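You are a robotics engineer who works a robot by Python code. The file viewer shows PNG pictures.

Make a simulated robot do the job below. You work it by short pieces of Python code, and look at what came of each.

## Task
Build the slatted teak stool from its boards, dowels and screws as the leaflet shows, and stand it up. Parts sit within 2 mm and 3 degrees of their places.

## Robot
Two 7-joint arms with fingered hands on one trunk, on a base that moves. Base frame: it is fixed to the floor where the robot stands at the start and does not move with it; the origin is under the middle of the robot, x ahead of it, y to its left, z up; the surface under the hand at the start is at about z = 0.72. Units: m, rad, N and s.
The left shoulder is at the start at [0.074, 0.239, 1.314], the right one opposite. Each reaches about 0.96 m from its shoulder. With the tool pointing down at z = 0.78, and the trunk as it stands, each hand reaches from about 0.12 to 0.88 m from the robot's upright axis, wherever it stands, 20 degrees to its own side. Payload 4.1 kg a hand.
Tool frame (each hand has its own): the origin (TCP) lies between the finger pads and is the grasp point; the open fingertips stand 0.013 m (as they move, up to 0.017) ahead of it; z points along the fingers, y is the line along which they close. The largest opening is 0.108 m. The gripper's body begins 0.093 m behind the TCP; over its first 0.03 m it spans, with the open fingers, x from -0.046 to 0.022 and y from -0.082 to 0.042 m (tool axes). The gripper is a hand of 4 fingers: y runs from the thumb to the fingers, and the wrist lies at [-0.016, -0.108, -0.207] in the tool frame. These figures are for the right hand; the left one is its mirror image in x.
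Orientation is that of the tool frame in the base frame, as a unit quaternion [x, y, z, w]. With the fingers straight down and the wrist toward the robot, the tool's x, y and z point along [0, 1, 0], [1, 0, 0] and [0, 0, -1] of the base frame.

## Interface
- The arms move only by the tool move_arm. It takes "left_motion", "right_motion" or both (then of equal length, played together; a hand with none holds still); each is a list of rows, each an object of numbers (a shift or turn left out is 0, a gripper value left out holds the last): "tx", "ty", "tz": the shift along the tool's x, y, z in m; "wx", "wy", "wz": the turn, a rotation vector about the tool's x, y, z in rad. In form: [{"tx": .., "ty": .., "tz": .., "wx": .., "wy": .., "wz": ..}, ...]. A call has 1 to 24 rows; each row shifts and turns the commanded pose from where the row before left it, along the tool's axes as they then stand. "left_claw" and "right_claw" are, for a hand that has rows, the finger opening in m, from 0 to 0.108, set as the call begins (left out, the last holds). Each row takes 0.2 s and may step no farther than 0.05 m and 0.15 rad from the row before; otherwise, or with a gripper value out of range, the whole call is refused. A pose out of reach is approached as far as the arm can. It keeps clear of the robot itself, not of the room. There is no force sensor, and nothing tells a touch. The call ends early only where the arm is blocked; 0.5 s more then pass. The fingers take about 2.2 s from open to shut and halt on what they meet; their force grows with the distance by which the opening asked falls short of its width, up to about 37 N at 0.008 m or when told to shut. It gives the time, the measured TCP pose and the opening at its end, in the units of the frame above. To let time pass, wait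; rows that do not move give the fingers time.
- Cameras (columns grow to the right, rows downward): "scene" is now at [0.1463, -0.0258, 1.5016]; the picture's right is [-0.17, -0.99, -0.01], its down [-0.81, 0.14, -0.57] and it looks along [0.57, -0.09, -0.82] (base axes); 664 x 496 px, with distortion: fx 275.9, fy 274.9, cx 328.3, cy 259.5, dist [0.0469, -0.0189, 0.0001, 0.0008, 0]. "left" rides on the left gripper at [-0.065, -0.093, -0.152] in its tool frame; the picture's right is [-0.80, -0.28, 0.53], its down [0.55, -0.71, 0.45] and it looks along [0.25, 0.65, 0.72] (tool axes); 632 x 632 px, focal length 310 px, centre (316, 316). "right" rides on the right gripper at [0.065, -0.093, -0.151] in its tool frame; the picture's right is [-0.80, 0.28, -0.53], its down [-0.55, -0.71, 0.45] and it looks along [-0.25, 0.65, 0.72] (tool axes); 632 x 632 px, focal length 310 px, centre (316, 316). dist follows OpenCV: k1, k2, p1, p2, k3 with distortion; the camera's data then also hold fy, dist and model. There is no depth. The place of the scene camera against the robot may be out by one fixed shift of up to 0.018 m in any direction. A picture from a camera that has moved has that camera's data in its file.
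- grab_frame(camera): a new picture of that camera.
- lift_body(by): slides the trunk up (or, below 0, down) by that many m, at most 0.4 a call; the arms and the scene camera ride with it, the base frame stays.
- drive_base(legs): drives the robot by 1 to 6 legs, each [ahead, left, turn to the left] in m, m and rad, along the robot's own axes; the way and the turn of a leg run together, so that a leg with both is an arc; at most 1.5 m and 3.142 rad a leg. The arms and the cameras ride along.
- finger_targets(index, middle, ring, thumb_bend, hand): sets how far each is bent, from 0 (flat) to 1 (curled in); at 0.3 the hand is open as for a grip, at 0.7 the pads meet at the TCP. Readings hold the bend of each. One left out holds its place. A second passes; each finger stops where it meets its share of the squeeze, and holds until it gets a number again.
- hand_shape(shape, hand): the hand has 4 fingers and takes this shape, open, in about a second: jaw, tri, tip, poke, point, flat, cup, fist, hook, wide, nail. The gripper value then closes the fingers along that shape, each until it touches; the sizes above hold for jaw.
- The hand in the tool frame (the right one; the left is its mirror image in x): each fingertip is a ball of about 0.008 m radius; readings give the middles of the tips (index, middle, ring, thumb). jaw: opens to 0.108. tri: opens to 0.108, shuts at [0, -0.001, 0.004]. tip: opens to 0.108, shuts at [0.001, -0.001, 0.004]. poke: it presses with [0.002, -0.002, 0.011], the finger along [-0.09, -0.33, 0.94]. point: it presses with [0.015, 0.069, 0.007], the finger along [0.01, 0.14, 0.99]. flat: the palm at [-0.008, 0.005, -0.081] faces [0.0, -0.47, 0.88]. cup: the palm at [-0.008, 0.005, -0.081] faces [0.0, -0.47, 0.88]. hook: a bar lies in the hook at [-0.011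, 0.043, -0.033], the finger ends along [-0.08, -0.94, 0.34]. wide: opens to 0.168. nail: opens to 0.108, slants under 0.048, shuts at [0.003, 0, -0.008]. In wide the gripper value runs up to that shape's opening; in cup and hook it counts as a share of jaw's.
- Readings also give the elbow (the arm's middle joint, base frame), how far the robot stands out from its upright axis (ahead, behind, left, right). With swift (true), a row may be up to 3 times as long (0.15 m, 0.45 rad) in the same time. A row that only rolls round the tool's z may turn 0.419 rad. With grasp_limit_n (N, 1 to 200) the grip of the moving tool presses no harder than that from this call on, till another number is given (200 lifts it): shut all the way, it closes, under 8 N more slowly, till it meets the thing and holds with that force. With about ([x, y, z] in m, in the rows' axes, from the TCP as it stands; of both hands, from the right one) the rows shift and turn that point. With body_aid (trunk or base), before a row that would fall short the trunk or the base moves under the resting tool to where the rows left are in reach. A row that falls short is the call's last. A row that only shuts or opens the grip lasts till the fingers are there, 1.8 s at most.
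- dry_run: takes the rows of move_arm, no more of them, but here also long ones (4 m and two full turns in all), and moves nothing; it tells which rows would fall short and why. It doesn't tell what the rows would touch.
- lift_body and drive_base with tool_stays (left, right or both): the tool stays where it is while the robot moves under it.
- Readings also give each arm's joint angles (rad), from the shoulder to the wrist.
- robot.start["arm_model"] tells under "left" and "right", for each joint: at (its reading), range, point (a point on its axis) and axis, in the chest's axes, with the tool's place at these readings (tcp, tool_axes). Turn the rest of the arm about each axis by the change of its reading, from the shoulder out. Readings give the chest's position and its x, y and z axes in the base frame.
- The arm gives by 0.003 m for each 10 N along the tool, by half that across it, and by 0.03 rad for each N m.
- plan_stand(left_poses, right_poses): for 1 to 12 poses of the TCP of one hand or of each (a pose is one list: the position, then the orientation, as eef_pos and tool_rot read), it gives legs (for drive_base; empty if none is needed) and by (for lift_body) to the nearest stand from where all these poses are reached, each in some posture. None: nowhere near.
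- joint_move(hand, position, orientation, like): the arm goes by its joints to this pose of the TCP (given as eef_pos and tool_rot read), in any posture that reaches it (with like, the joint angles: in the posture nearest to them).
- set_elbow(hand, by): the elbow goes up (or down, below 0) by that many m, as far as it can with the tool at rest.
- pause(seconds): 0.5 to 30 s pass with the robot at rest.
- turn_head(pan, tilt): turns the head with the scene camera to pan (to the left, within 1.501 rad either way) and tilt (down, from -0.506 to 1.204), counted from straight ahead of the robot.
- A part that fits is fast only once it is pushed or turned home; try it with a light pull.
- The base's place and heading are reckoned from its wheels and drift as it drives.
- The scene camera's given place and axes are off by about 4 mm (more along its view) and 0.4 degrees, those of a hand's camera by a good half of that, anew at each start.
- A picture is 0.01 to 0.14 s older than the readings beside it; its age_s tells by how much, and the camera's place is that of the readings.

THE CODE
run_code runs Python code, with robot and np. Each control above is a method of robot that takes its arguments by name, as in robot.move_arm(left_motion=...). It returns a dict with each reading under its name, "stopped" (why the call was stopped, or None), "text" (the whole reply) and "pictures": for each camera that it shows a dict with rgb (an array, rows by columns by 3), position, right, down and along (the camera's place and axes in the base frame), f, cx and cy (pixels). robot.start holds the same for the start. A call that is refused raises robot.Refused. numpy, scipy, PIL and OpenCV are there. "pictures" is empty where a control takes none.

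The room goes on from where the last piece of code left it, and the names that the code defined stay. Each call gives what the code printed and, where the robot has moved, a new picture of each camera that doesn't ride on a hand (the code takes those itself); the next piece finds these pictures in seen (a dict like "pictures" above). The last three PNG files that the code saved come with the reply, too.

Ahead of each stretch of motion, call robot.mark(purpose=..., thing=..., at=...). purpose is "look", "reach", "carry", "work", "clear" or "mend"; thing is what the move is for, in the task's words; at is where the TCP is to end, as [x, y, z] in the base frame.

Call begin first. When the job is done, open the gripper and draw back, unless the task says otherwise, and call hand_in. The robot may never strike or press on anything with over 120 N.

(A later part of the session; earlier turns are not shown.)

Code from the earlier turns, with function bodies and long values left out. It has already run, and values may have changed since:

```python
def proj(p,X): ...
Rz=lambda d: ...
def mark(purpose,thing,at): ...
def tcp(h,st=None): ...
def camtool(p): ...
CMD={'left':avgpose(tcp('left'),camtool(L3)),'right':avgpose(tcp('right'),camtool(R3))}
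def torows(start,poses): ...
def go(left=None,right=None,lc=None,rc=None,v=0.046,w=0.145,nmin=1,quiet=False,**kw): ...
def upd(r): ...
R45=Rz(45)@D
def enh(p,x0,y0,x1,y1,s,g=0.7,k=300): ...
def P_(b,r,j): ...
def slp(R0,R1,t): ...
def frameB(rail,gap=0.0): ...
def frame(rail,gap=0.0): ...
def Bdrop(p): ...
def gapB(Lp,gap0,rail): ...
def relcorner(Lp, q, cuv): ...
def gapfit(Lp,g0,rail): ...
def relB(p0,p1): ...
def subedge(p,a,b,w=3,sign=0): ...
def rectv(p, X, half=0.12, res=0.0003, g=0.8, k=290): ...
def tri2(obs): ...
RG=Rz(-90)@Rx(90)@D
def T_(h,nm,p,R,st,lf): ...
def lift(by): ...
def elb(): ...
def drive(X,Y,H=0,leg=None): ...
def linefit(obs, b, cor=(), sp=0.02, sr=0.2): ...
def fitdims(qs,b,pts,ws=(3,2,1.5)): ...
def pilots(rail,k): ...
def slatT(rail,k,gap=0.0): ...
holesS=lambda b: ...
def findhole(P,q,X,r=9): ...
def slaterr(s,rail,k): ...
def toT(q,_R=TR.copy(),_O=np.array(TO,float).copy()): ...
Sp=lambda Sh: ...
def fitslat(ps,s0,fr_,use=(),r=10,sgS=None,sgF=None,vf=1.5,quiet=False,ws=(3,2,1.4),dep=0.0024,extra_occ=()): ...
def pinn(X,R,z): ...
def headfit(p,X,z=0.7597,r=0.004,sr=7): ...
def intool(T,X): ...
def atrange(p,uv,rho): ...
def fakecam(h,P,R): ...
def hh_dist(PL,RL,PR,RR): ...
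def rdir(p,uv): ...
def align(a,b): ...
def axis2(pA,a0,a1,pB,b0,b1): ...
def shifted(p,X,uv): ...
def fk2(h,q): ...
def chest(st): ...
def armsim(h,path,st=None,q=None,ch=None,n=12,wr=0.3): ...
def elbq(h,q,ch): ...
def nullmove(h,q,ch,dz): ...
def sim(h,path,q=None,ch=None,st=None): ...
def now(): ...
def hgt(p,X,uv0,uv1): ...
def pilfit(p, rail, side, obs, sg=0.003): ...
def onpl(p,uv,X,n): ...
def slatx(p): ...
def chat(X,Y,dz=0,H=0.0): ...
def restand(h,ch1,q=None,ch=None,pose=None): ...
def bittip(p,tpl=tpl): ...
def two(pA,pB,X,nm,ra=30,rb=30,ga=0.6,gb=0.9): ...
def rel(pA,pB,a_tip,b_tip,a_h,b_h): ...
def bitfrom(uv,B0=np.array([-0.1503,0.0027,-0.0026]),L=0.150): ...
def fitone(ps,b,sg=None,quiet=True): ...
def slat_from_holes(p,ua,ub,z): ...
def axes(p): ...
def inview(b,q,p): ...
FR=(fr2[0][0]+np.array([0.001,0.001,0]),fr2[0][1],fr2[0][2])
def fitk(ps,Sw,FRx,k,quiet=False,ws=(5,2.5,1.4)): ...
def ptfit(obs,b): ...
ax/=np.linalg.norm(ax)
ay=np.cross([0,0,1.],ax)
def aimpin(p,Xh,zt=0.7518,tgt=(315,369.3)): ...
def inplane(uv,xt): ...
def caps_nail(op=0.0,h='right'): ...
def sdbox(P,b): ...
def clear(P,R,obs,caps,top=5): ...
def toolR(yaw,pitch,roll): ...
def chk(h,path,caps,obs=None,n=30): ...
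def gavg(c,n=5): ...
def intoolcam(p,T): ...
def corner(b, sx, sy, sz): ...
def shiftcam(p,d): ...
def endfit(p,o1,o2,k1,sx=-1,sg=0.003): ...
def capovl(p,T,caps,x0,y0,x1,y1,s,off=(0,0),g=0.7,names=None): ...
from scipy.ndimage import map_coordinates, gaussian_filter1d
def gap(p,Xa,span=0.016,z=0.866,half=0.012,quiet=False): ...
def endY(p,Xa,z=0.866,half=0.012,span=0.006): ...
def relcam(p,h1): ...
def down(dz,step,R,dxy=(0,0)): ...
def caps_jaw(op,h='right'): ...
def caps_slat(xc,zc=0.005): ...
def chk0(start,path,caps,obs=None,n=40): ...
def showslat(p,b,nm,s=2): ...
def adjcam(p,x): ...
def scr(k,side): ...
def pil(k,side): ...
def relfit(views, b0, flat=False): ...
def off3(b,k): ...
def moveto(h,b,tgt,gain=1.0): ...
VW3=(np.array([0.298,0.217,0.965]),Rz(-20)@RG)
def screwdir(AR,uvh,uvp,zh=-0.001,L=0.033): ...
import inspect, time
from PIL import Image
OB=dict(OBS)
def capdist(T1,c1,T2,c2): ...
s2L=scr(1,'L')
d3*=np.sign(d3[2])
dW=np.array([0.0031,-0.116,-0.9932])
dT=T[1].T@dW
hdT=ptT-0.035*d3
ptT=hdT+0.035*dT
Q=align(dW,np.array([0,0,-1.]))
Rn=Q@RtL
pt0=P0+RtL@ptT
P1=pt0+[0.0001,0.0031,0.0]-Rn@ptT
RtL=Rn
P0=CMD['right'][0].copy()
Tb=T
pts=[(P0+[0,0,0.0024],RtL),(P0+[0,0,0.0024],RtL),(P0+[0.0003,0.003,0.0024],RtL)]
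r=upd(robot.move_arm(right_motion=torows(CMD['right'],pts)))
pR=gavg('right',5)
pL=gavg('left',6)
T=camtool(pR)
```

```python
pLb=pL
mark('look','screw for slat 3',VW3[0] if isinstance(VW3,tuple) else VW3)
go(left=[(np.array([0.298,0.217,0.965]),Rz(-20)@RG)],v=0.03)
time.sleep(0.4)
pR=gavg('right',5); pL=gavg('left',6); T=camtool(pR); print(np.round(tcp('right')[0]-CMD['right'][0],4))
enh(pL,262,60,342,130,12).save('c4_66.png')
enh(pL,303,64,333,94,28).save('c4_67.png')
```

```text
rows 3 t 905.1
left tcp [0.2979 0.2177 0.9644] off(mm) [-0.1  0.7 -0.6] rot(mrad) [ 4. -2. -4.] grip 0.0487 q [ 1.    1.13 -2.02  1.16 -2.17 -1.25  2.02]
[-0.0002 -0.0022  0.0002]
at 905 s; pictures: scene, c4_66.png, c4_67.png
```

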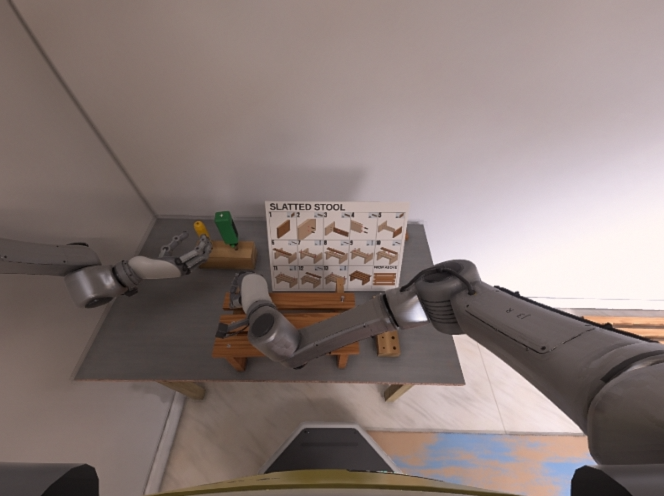

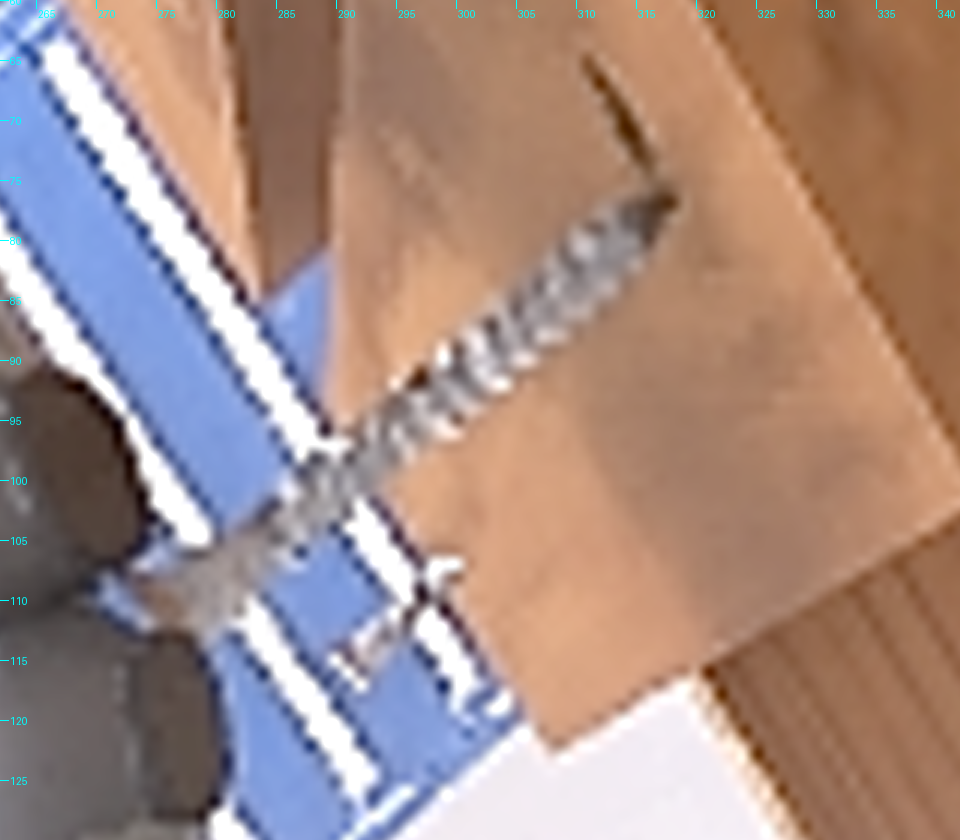

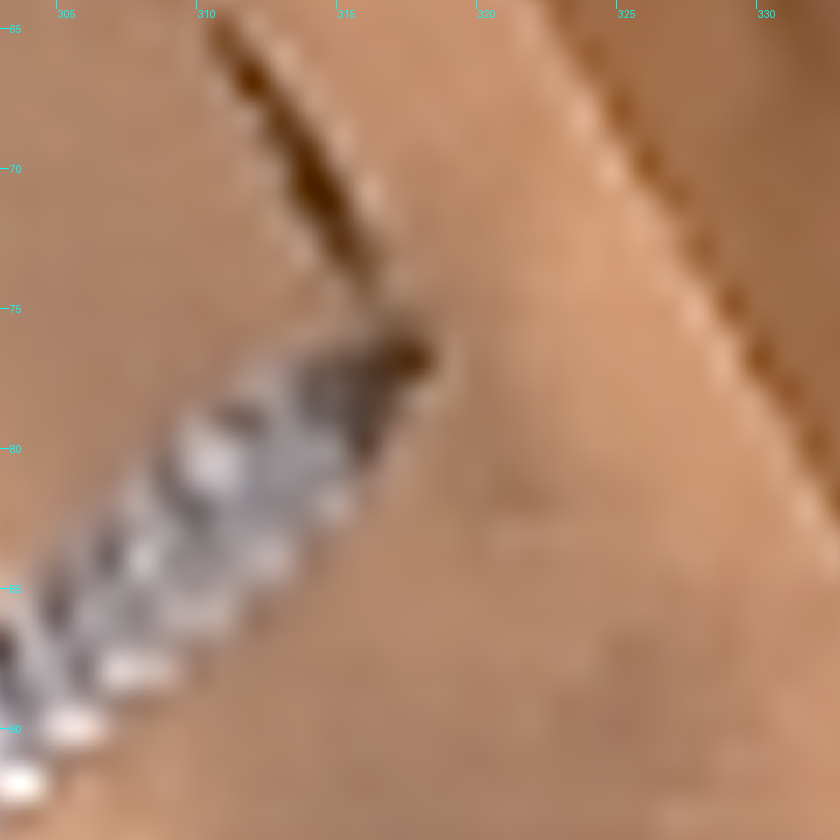

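```python
dv,tp,hd=rel(pL,pLb,np.array([318.2,76.3]),np.array([367.3,130.4]),np.array([313.8,70.3]),np.array([363.8,125.1]))
dW=axis2(pL,np.array([318.2,76.3]),np.array([279.,108.]),pLb,np.array([367.3,130.4]),np.array([331.,158.3])); print(dW,T[1].T@dW,d3)
h2,uv2,_=headfit(pR,scr(1,'L'),z=0.866,sr=10); print(h2,uv2)
gap(pR,s2L+0.033*ax+0.022*ay,span=0.02,half=0.008)
for nm,Xa,hf in [('2',h2,0.012),('3',h2+0.066*ax,0.012)]: print(nm,endY(pR,Xa+0.0354*ay,half=hf))
```

```text
tip [0.1768 0.1098 0.864 ] head [0.1727 0.109  0.8643] head-tip mm [-4.1 -0.8  0.3] res [-0.3  0.4  0.3 -0.3] [-0.3  0.4  0.3 -0.3]
[ 0.0627 -0.0278 -0.9976] [-0.6118 -0.2381  0.7543] [-0.4811 -0.3013  0.8233]
[0.1093 0.1085 0.866 ] [280.6338 523.7721]
edges 1.8 12.3 gap 10.5 grad [-2.   2.7]
2 0.2
3 -0.2
at 905 s; pictures: none, as the robot has not moved
```

```python
dT=T[1].T@dW; ptT=hdT+0.035*dT
Rn=align(dW,np.array([0,0,-1.]))@RtL
P0=CMD['right'][0].copy(); pt0=P0+RtL@ptT
P1=pt0+[-0.0041,-0.0008,0.0006]-Rn@ptT; print(np.round((P1-P0)*1000,1))
sim('right',[(P1,Rn)],st=now()); print(clear(P1+[0,0,-0.014],Rn,OB,caps_nail(0.0),3))
mark('work','screw for slat 3',P1+[0,0,-0.013])
pts=[((P0+P1)/2+[0,0,0.001],slp(RtL,Rn,0.5)),(P1+[0,0,0.0005],Rn)]
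r=upd(robot.move_arm(right_motion=torows(CMD['right'],pts))); CMD['right']=pts[-1]; RtL=Rn
print(r.get('stopped'),np.round((tcp('right')[0]-CMD['right'][0])*1000,1),r['right_fingertips'],r['right_grip_width'])
time.sleep(0.4)
Tb=T; pR=gavg('right',5); pL=gavg('left',6); T=camtool(pR)
print('pt moved',np.round((T[0]+T[1]@ptT-Tb[0]-Tb[1]@ptT)*1000,1))
enh(pL,262,55,342,125,12).save('c4_68.png')
```

```text
[-1.9 -1.8  0.8]
  [0.173 0.115 0.899] [ 0.89  0.14 -1.78  1.49 -0.42 -1.04  2.59] elb [ 0.062 -0.339  1.133] wr [ 0.03 -0.03  1.02] mg 0.42 j7
[(14.3, 'th1', 's3'), (14.6, 'th2', 's3'), (15.0, 'th2', 's2')]
None [ 0.6 -3.5 -0.4] [[0.0026, 0.0048, -0.0065], [-0.0085, -0.0025, -0.0623], [-0.0264, -0.0045, -0.0699], [0.0024, -0.0075, -0.0088]] 0.0002
pt moved [-3.6 -1.   1.3]
at 906 s; pictures: scene, c4_68.png
```

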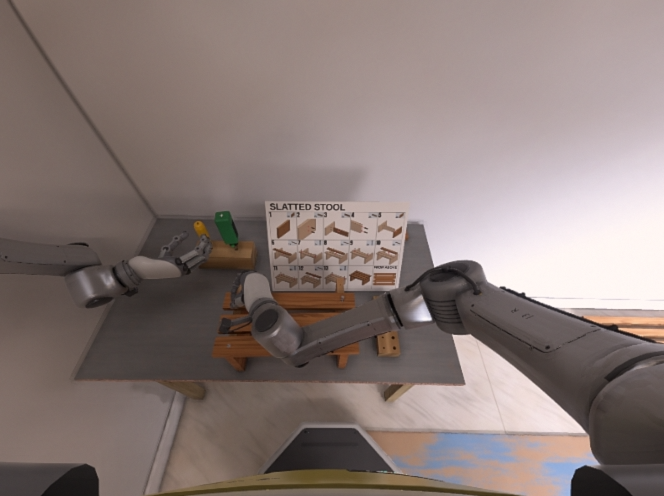

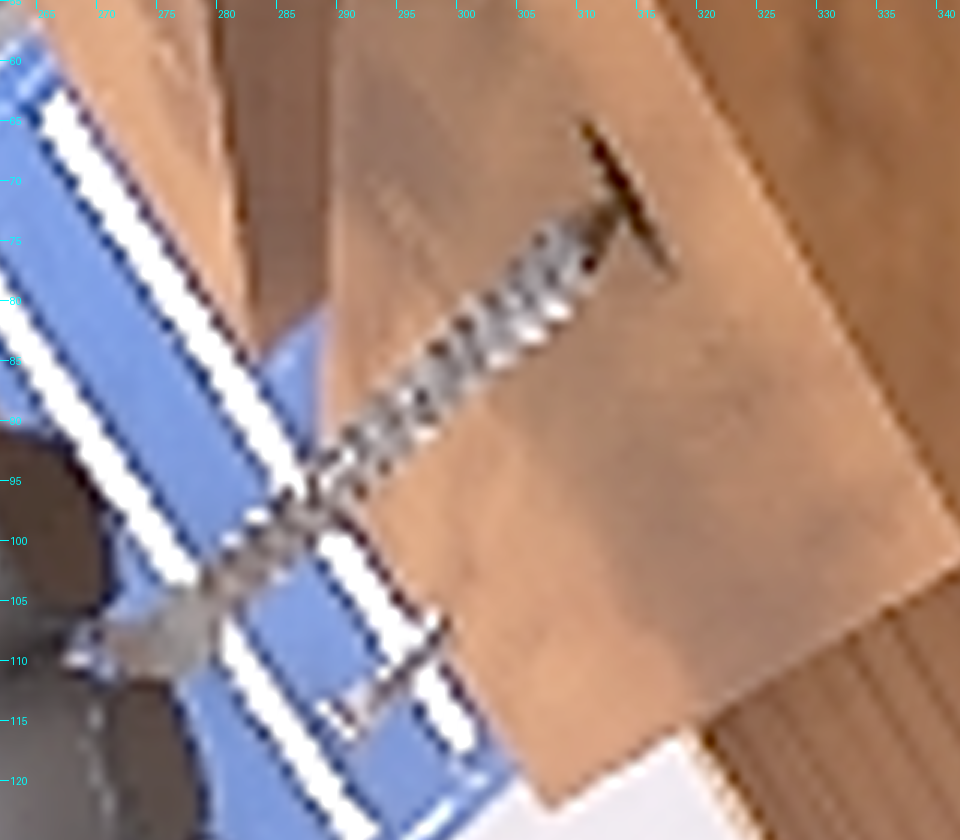

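```python
P0=CMD['right'][0].copy(); Tb=T
pts=[(P0+[0,0,-z_],RtL) for z_ in (0.002,0.004,0.0055,0.007,0.0085)]
r=upd(robot.move_arm(right_motion=torows(CMD['right'],pts))); CMD['right']=pts[-1]
print(r.get('stopped'),np.round((tcp('right')[0]-CMD['right'][0])*1000,1),r['right_fingertips'],r['right_grip_width'])
time.sleep(0.4)
pR=gavg('right',5); pL=gavg('left',6); T=camtool(pR)
print('pt moved',np.round((T[0]+T[1]@ptT-Tb[0]-Tb[1]@ptT)*1000,1))
enh(pL,262,55,342,125,12).save('c4_69.png')
```

```text
None [-0.7 -3.1  0.7] [[0.0026, 0.0048, -0.0065], [-0.0085, -0.0025, -0.0623], [-0.0264, -0.0045, -0.0699], [0.0024, -0.0075, -0.0088]] 0.0002
pt moved [-0.3 -0.1 -7.6]
at 907 s; pictures: scene, c4_69.png
```

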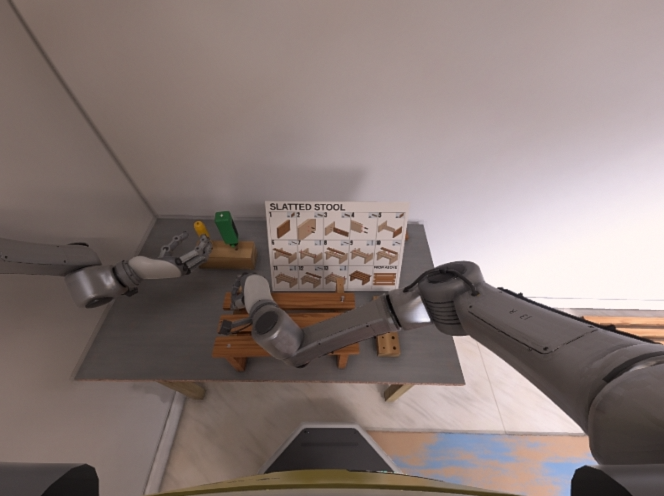

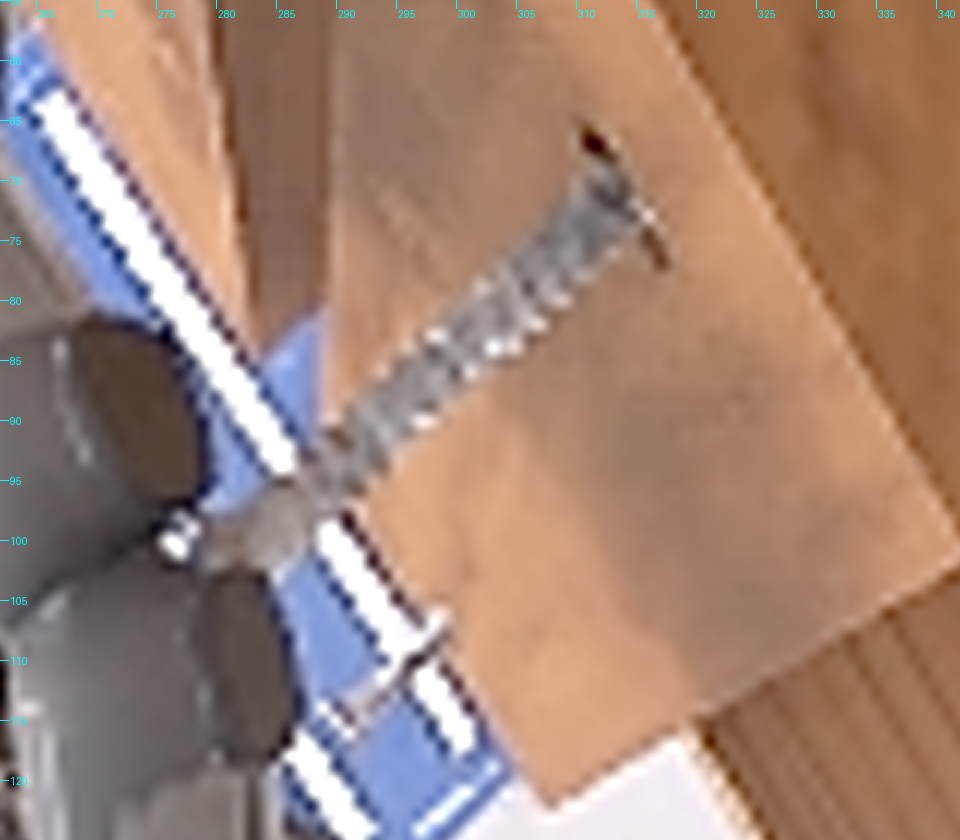

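```python
def edgeX(p,Xa,span=0.005,half=0.008,z=0.866,ch='rb'):
    im=p['rgb'].astype(float); g=im[...,0]-im[...,2] if ch=='rb' else im[...,0]; ts=np.arange(-span,span,0.00005); pr=0
    for dy in np.linspace(-half,half,25):
        uv=np.array([proj(p,np.array([Xa[0],Xa[1],z])+t*ax+dy*ay) for t in ts]); pr=pr+map_coordinates(g,[uv[:,1],uv[:,0]],order=1)/25
    d=gaussian_filter1d(pr,6,order=1); return round(ts[np.abs(d).argmax()]*1000,2)
def slatL(p,k,guess):
    hk,_,_=headfit(p,scr(k-1,'L'),z=0.866,sr=10); A=hk+0.023*ay
    e2f=edgeX(p,A-0.023*ax,span=0.003,ch='r'); e2b=edgeX(p,A+0.023*ax,span=0.003); e3f=edgeX(p,A+(0.035+guess)*ax,span=0.004,ch='r'); e3b=edgeX(p,A+(0.081+guess)*ax,span=0.005,half=0.006)
    sc=(46+e2b-e2f)/46
    print('w2',round(46*sc,2),'w3',round(46+e3b-e3f,2),'front-front',round((58+guess*1000+e3f-e2f)/sc-58,2),'back-back',round((58+guess*1000+e3b-e2b)/sc-58,2),'endY',endY(p,hk+0.0354*ay),endY(p,hk+(0.058+guess)*ax+0.0354*ay))
slatL(pR,2,0.009)
P0=CMD['right'][0].copy(); Tb=T
pts=[(P0+[0,0,-z_],RtL) for z_ in (0.0025,0.005,0.0072)]
P1=pts[-1][0]; pts+=[(P1-0.0015*i*ax,RtL) for i in range(1,7)]
mark('work','slat 3',pts[-1][0])
r=upd(robot.move_arm(right_motion=torows(CMD['right'],pts))); CMD['right']=pts[-1]
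print(r.get('stopped'),np.round((tcp('right')[0]-CMD['right'][0])*1000,1),r['right_fingertips'],r['right_grip_width'])
time.sleep(0.4)
pR=gavg('right',5); pL=gavg('left',6); T=camtool(pR)
print('pt moved',np.round((T[0]+T[1]@ptT-Tb[0]-Tb[1]@ptT)*1000,1))
slatL(pR,2,0.003)
enh(pL,262,45,342,125,11).save('c4_70.png')
enh(pR,170,355,320,605,4).save('c4_71.png')
```

```text
w2 47.2 w3 47.7 front-front 7.05 back-back 7.54 endY 0.2 -0.2
None [ 0.1 -1.8  1.1] [[0.0026, 0.0048, -0.0065], [-0.0085, -0.0025, -0.0623], [-0.0264, -0.0045, -0.0699], [0.0024, -0.0075, -0.0088]] 0.0002
pt moved [-8.9  0.4 -8.2]
w2 47.2 w3 47.8 front-front 1.55 back-back 2.13 endY 0.3 0.0
at 910 s; pictures: scene, c4_70.png, c4_71.png
```

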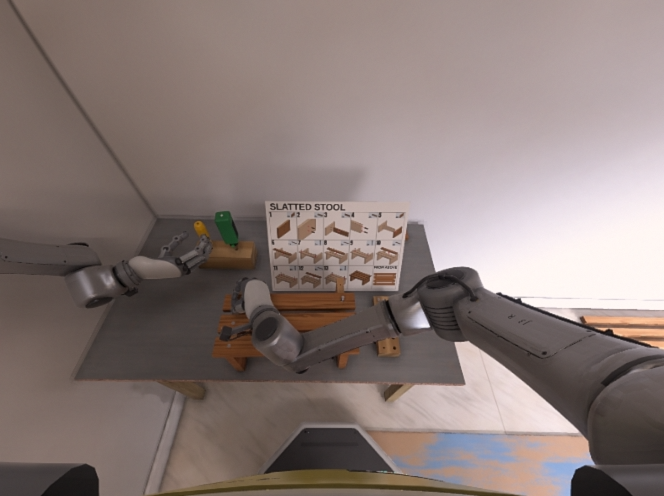

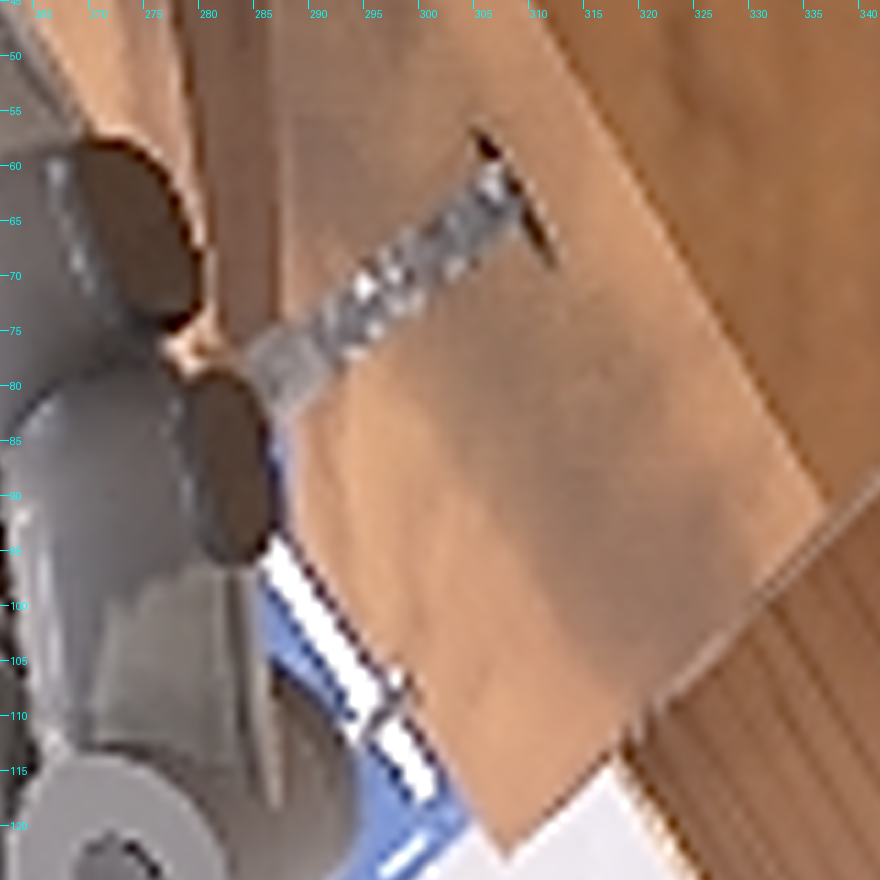

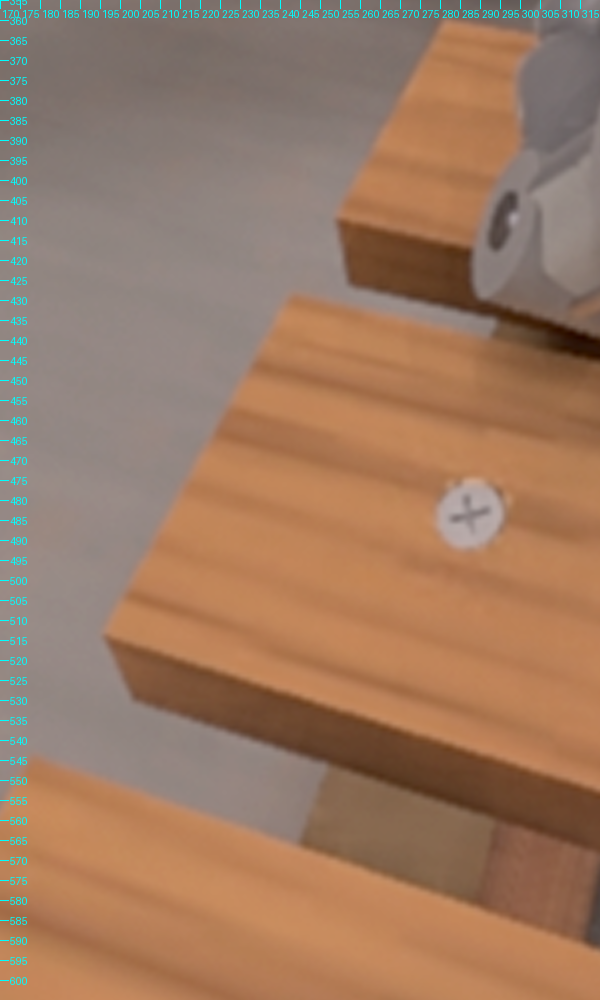

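```python
P0=CMD['right'][0].copy(); Tb=T
pts=[(P0-0.00125*i*ax,RtL) for i in range(1,3)]
r=upd(robot.move_arm(right_motion=torows(CMD['right'],pts))); CMD['right']=pts[-1]
print(r.get('stopped'),np.round((tcp('right')[0]-CMD['right'][0])*1000,1),r['right_fingertips'],r['right_grip_width'])
time.sleep(0.4)
pR=gavg('right',5); pL=gavg('left',6); T=camtool(pR)
print('pt moved',np.round((T[0]+T[1]@ptT-Tb[0]-Tb[1]@ptT)*1000,1))
slatL(pR,2,0.0)
enh(pL,262,40,342,120,11).save('c4_72.png')
enh(pL,255,0,395,150,6).save('c4_73.png')
print(proj(pL,pil(3,'L')),proj(pL,scr(1,'L')),proj(pL,scr(2,'L')),proj(pL,scr(2,'L')+[0,0,0.016]),proj(pL,scr(2,'L')+[0,0,0.019]))
```

```text
None [-0.9 -2.3 -0.5] [[0.0026, 0.0048, -0.0065], [-0.0085, -0.0025, -0.0623], [-0.0264, -0.0045, -0.0699], [0.0024, -0.0075, -0.0088]] 0.0002
pt moved [-3.1 -0.3 -0.5]
w2 47.25 w3 47.65 front-front -3.53 back-back -3.14 endY 0.2 -0.1
[373.98  130.586] [237.4824 -48.5704] [303.4191  61.2681] [283.5162  80.3315] [279.8722  83.8217]
at 911 s; pictures: scene, c4_72.png, c4_73.png
```

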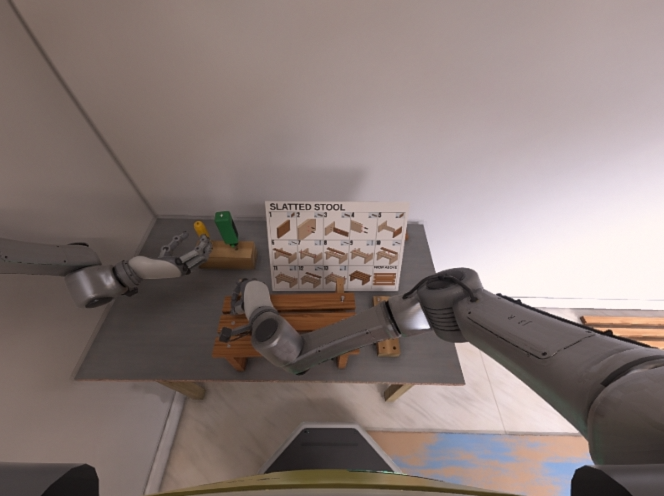

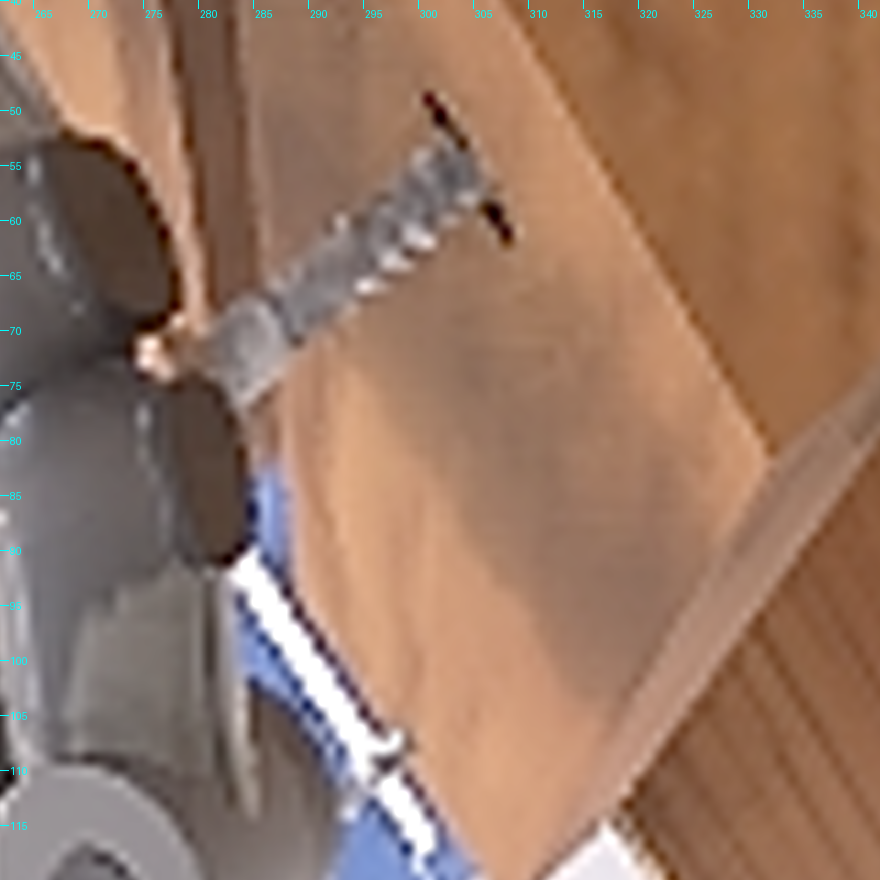

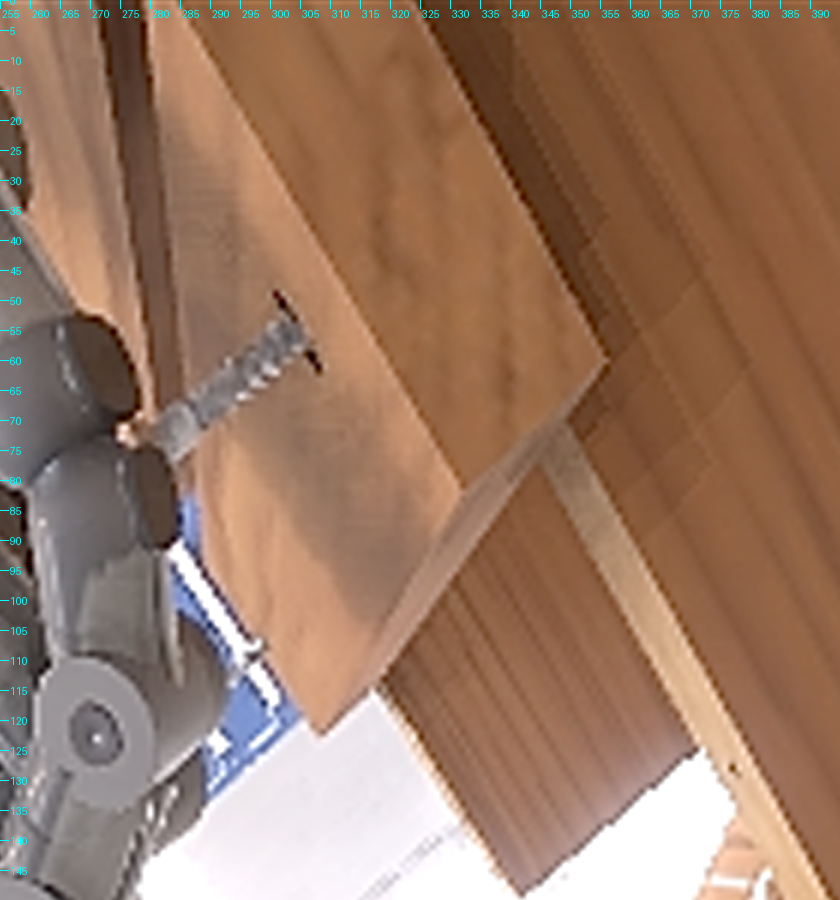

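```python
P0=CMD['right'][0].copy(); Tb=T
pts=[(P0+0.0015*i*ax,RtL) for i in range(1,5)]
r=upd(robot.move_arm(right_motion=torows(CMD['right'],pts))); CMD['right']=pts[-1]
print(r.get('stopped'),np.round((tcp('right')[0]-CMD['right'][0])*1000,1),r['right_fingertips'],r['right_grip_width'])
time.sleep(0.4)
pR=gavg('right',5); pL=gavg('left',6); T=camtool(pR)
print('pt moved',np.round((T[0]+T[1]@ptT-Tb[0]-Tb[1]@ptT)*1000,1))
slatL(pR,2,-0.001)
enh(pL,262,40,342,120,11).save('c4_74.png')
```

```text
None [-1.  -2.8  1. ] [[0.0033, 0.0044, -0.0067], [-0.0091, -0.0031, -0.0599], [-0.0264, -0.0045, -0.0699], [0.0024, -0.0075, -0.0088]] 0.0002
pt moved [ 6.2 -0.2  0.8]
w2 47.0 w3 47.4 front-front -1.67 back-back -1.28 endY 0.1 -0.2
at 912 s; pictures: scene, c4_74.png
```

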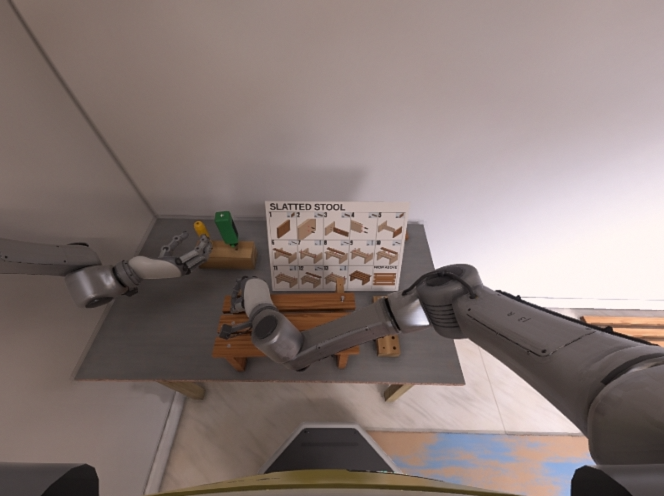

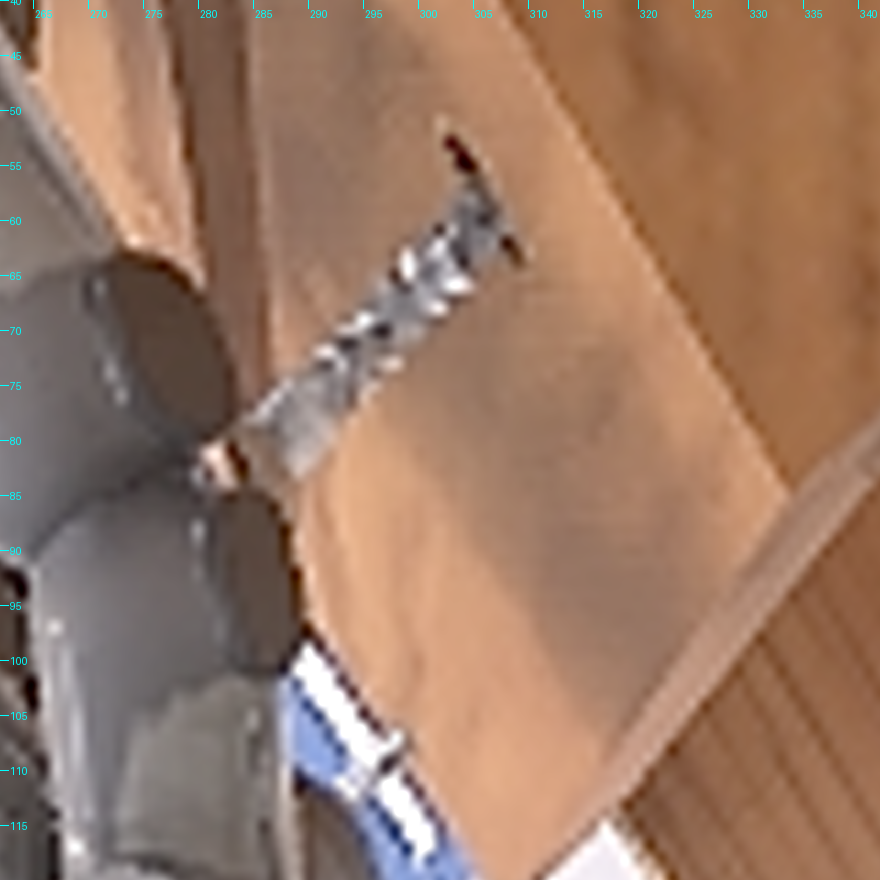

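```python
P0=CMD['right'][0].copy(); Tb=T
pts=[(P0+0.0007*i*ax,RtL) for i in range(1,3)]
r=upd(robot.move_arm(right_motion=torows(CMD['right'],pts))); CMD['right']=pts[-1]
print(r.get('stopped'),np.round((tcp('right')[0]-CMD['right'][0])*1000,1),r['right_fingertips'],r['right_grip_width'])
time.sleep(0.4)
pR=gavg('right',5); pL=gavg('left',6); T=camtool(pR)
print('pt moved',np.round((T[0]+T[1]@ptT-Tb[0]-Tb[1]@ptT)*1000,1))
slatL(pR,2,0.0)
enh(pL,262,40,342,120,11).save('c4_75.png')
```

```text
None [-0.9 -2.7  1.3] [[0.0033, 0.0044, -0.0067], [-0.0084, -0.0031, -0.0608], [-0.0264, -0.0045, -0.0699], [0.0024, -0.0075, -0.0088]] 0.0002
pt moved [ 1.8  0.4 -0.5]
w2 47.05 w3 47.5 front-front 0.07 back-back 0.51 endY 0.2 -0.1
at 913 s; pictures: scene, c4_75.png
```

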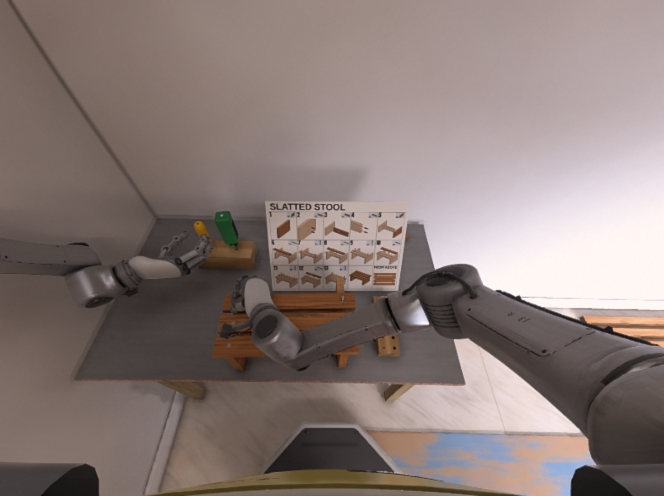

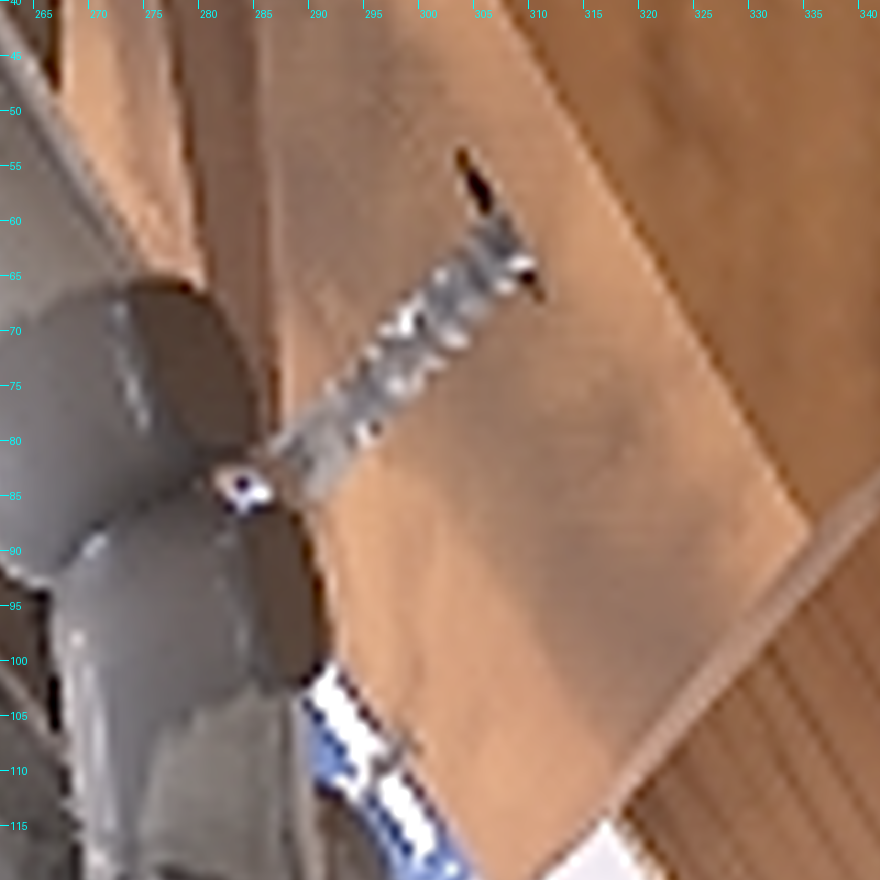

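```python
P0=CMD['right'][0].copy(); Tb=T
pts=[(P0+[0,0,-0.0012],RtL),(P0+[0,0,-0.0024],RtL),(P0-0.0005*ax+[0,0,-0.0035],RtL),(P0-0.001*ax+[0,0,-0.0046],RtL)]
mark('work','screw for slat 3',pts[-1][0])
r=upd(robot.move_arm(right_motion=torows(CMD['right'],pts))); CMD['right']=pts[-1]
print(r.get('stopped'),np.round((tcp('right')[0]-CMD['right'][0])*1000,1),r['right_fingertips'],r['right_grip_width'])
time.sleep(0.4)
pR=gavg('right',5); pL=gavg('left',6); T=camtool(pR)
print('pt moved',np.round((T[0]+T[1]@ptT-Tb[0]-Tb[1]@ptT)*1000,1))
slatL(pR,2,0.0)
enh(pL,262,40,342,120,11).save('c4_76.png')
```

```text
None [-0.7 -2.2  2.6] [[0.0025, 0.0052, -0.0063], [-0.0092, -0.004, -0.0588], [-0.0268, -0.0063, -0.0674], [0.0024, -0.0075, -0.0088]] 0.0002
pt moved [-0.7  0.3 -3.5]
w2 46.95 w3 47.5 front-front 0.35 back-back 0.88 endY 0.1 -0.2
at 914 s; pictures: scene, c4_76.png
```

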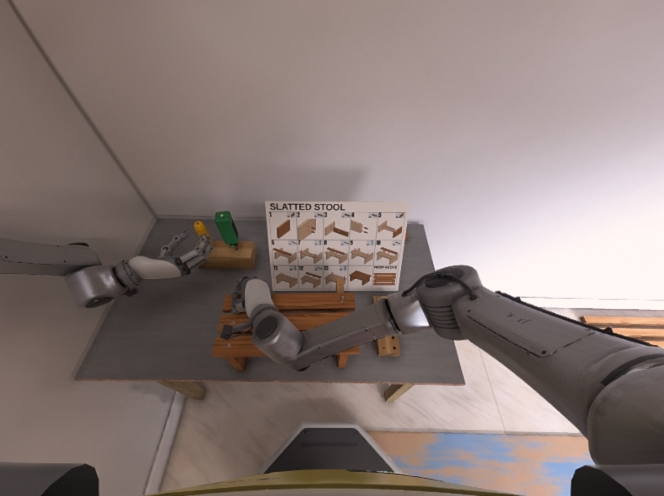

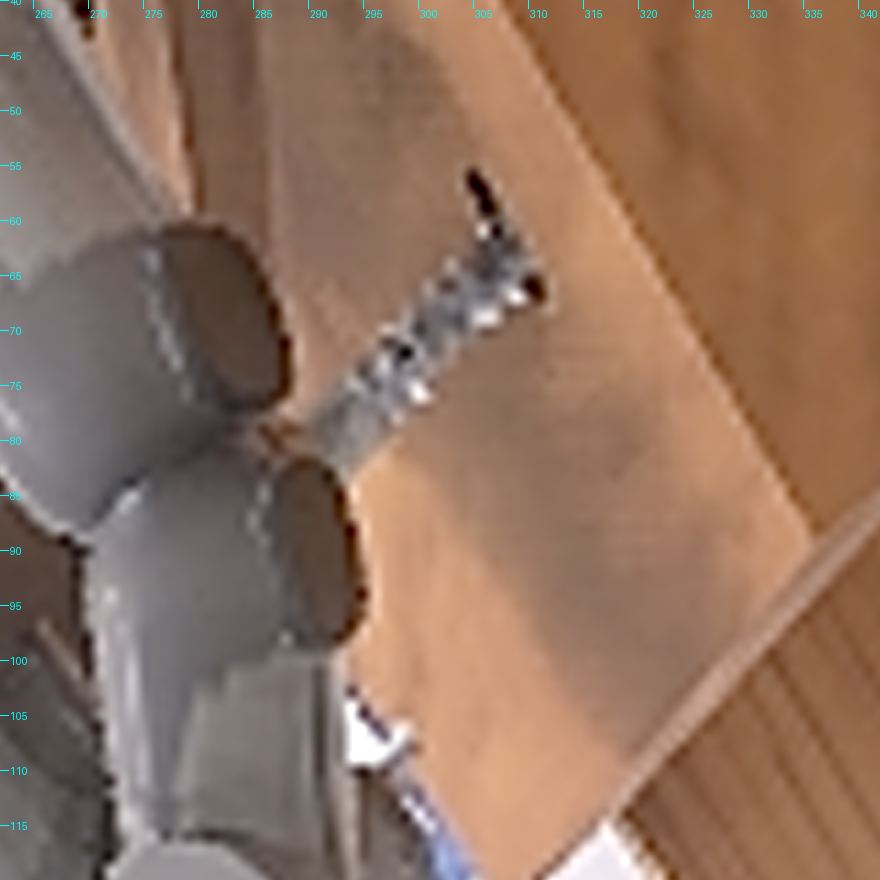

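```python
P0=CMD['right'][0].copy()
print(clear(P0+[0,0,0.002],RtL,OB,caps_nail(0.018),4))
mark('clear','screw for slat 3',P0+[0,0,0.04])
r=upd(robot.move_arm(right_motion=torows(CMD['right'],[(P0+[0,0,0.001],RtL)]*3),right_claw=0.018)); CMD['right']=(P0+[0,0,0.001],RtL)
print(r['right_grip_width'])
Rm=slp(RtL,R45,0.35)
go(right=[(P0+[0,0,0.016],RtL),(P0+[0,-0.008,0.04],Rm)],v=0.015,w=0.12)
time.sleep(0.4)
pR=gavg('right',5); pL=gavg('left',8); T=camtool(pR)
enh(pL,270,45,320,125,11).save('c4_77.png')
Image.fromarray(np.asarray(pR['rgb']).astype(np.uint8)).save('c4_78.png')
```

```text
[(7.7, 'th2', 's2'), (8.4, 'th1', 's3'), (10.1, 'th1', 's2'), (16.4, 'idx1', 's3')]
0.0191
rows 6 t 916.9
right tcp [0.1658 0.1051 0.9195] off(mm) [-1.7 -2.1  0.5] rot(mrad) [ 5.  5. -3.] grip 0.0192 q [ 1.08  0.18 -1.84  1.65 -0.14 -1.03  2.28]
at 917 s; pictures: scene, c4_77.png, c4_78.png
```

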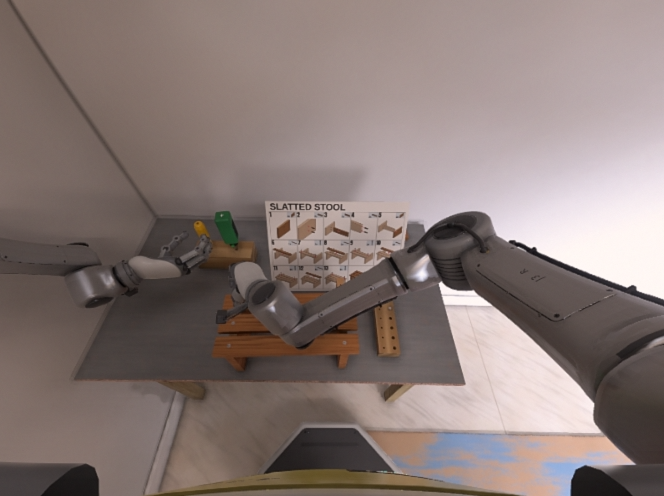

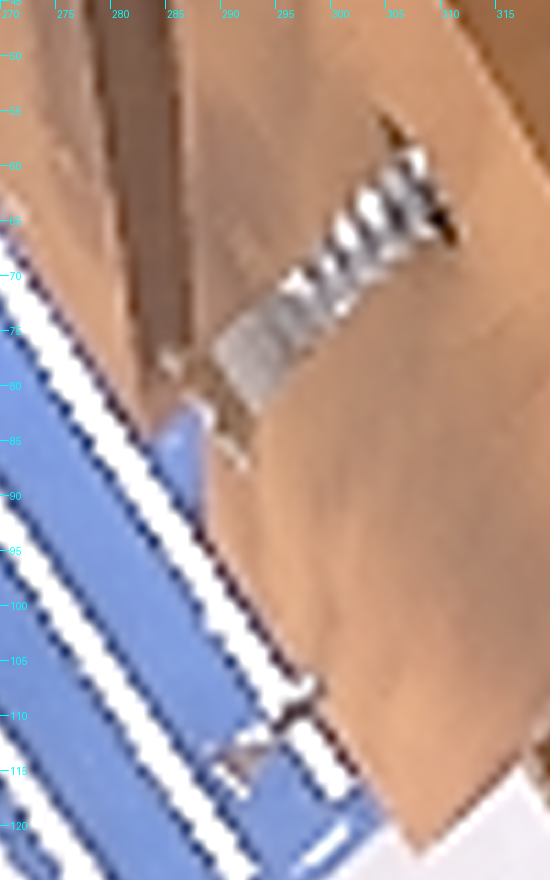

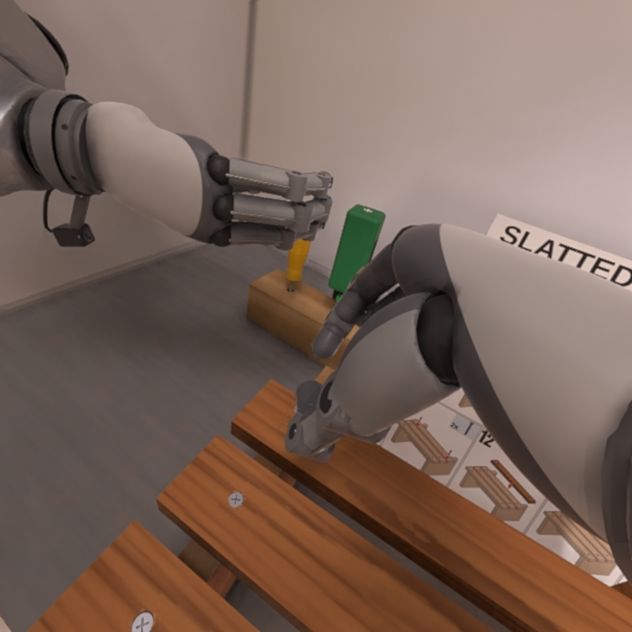

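```python
print('left',np.round(hgt(pL,scr(2,'L'),np.array([308.,61.3]),np.array([288.6,82.3]))*1000,1))
enh(pL,283,98,313,128,28).save('c4_79.png')
enh(pL,280,50,318,92,22).save('c4_80.png')
slatL(pR,2,0.0)
print(proj(pL,scr(2,'R')),proj(pL,scr(2,'R')+[0,0,0.016]),proj(pL,scr(2,'R')+[0,0,0.019]),[proj(pL,corner(slatT(FR,2,0),-1,sy,1)) for sy in(-1,1)])
```

```text
left [ 1.  -0.1 16.3]
w2 46.85 w3 47.2 front-front 0.13 back-back 0.47 endY -0.1 -0.2
[298.5872 108.0312] [289.756  116.1156] [288.1177 117.6154] [array([288.6217,  95.5382]), array([307.6514, 124.8829])]
at 917 s; pictures: c4_79.png, c4_80.png
```

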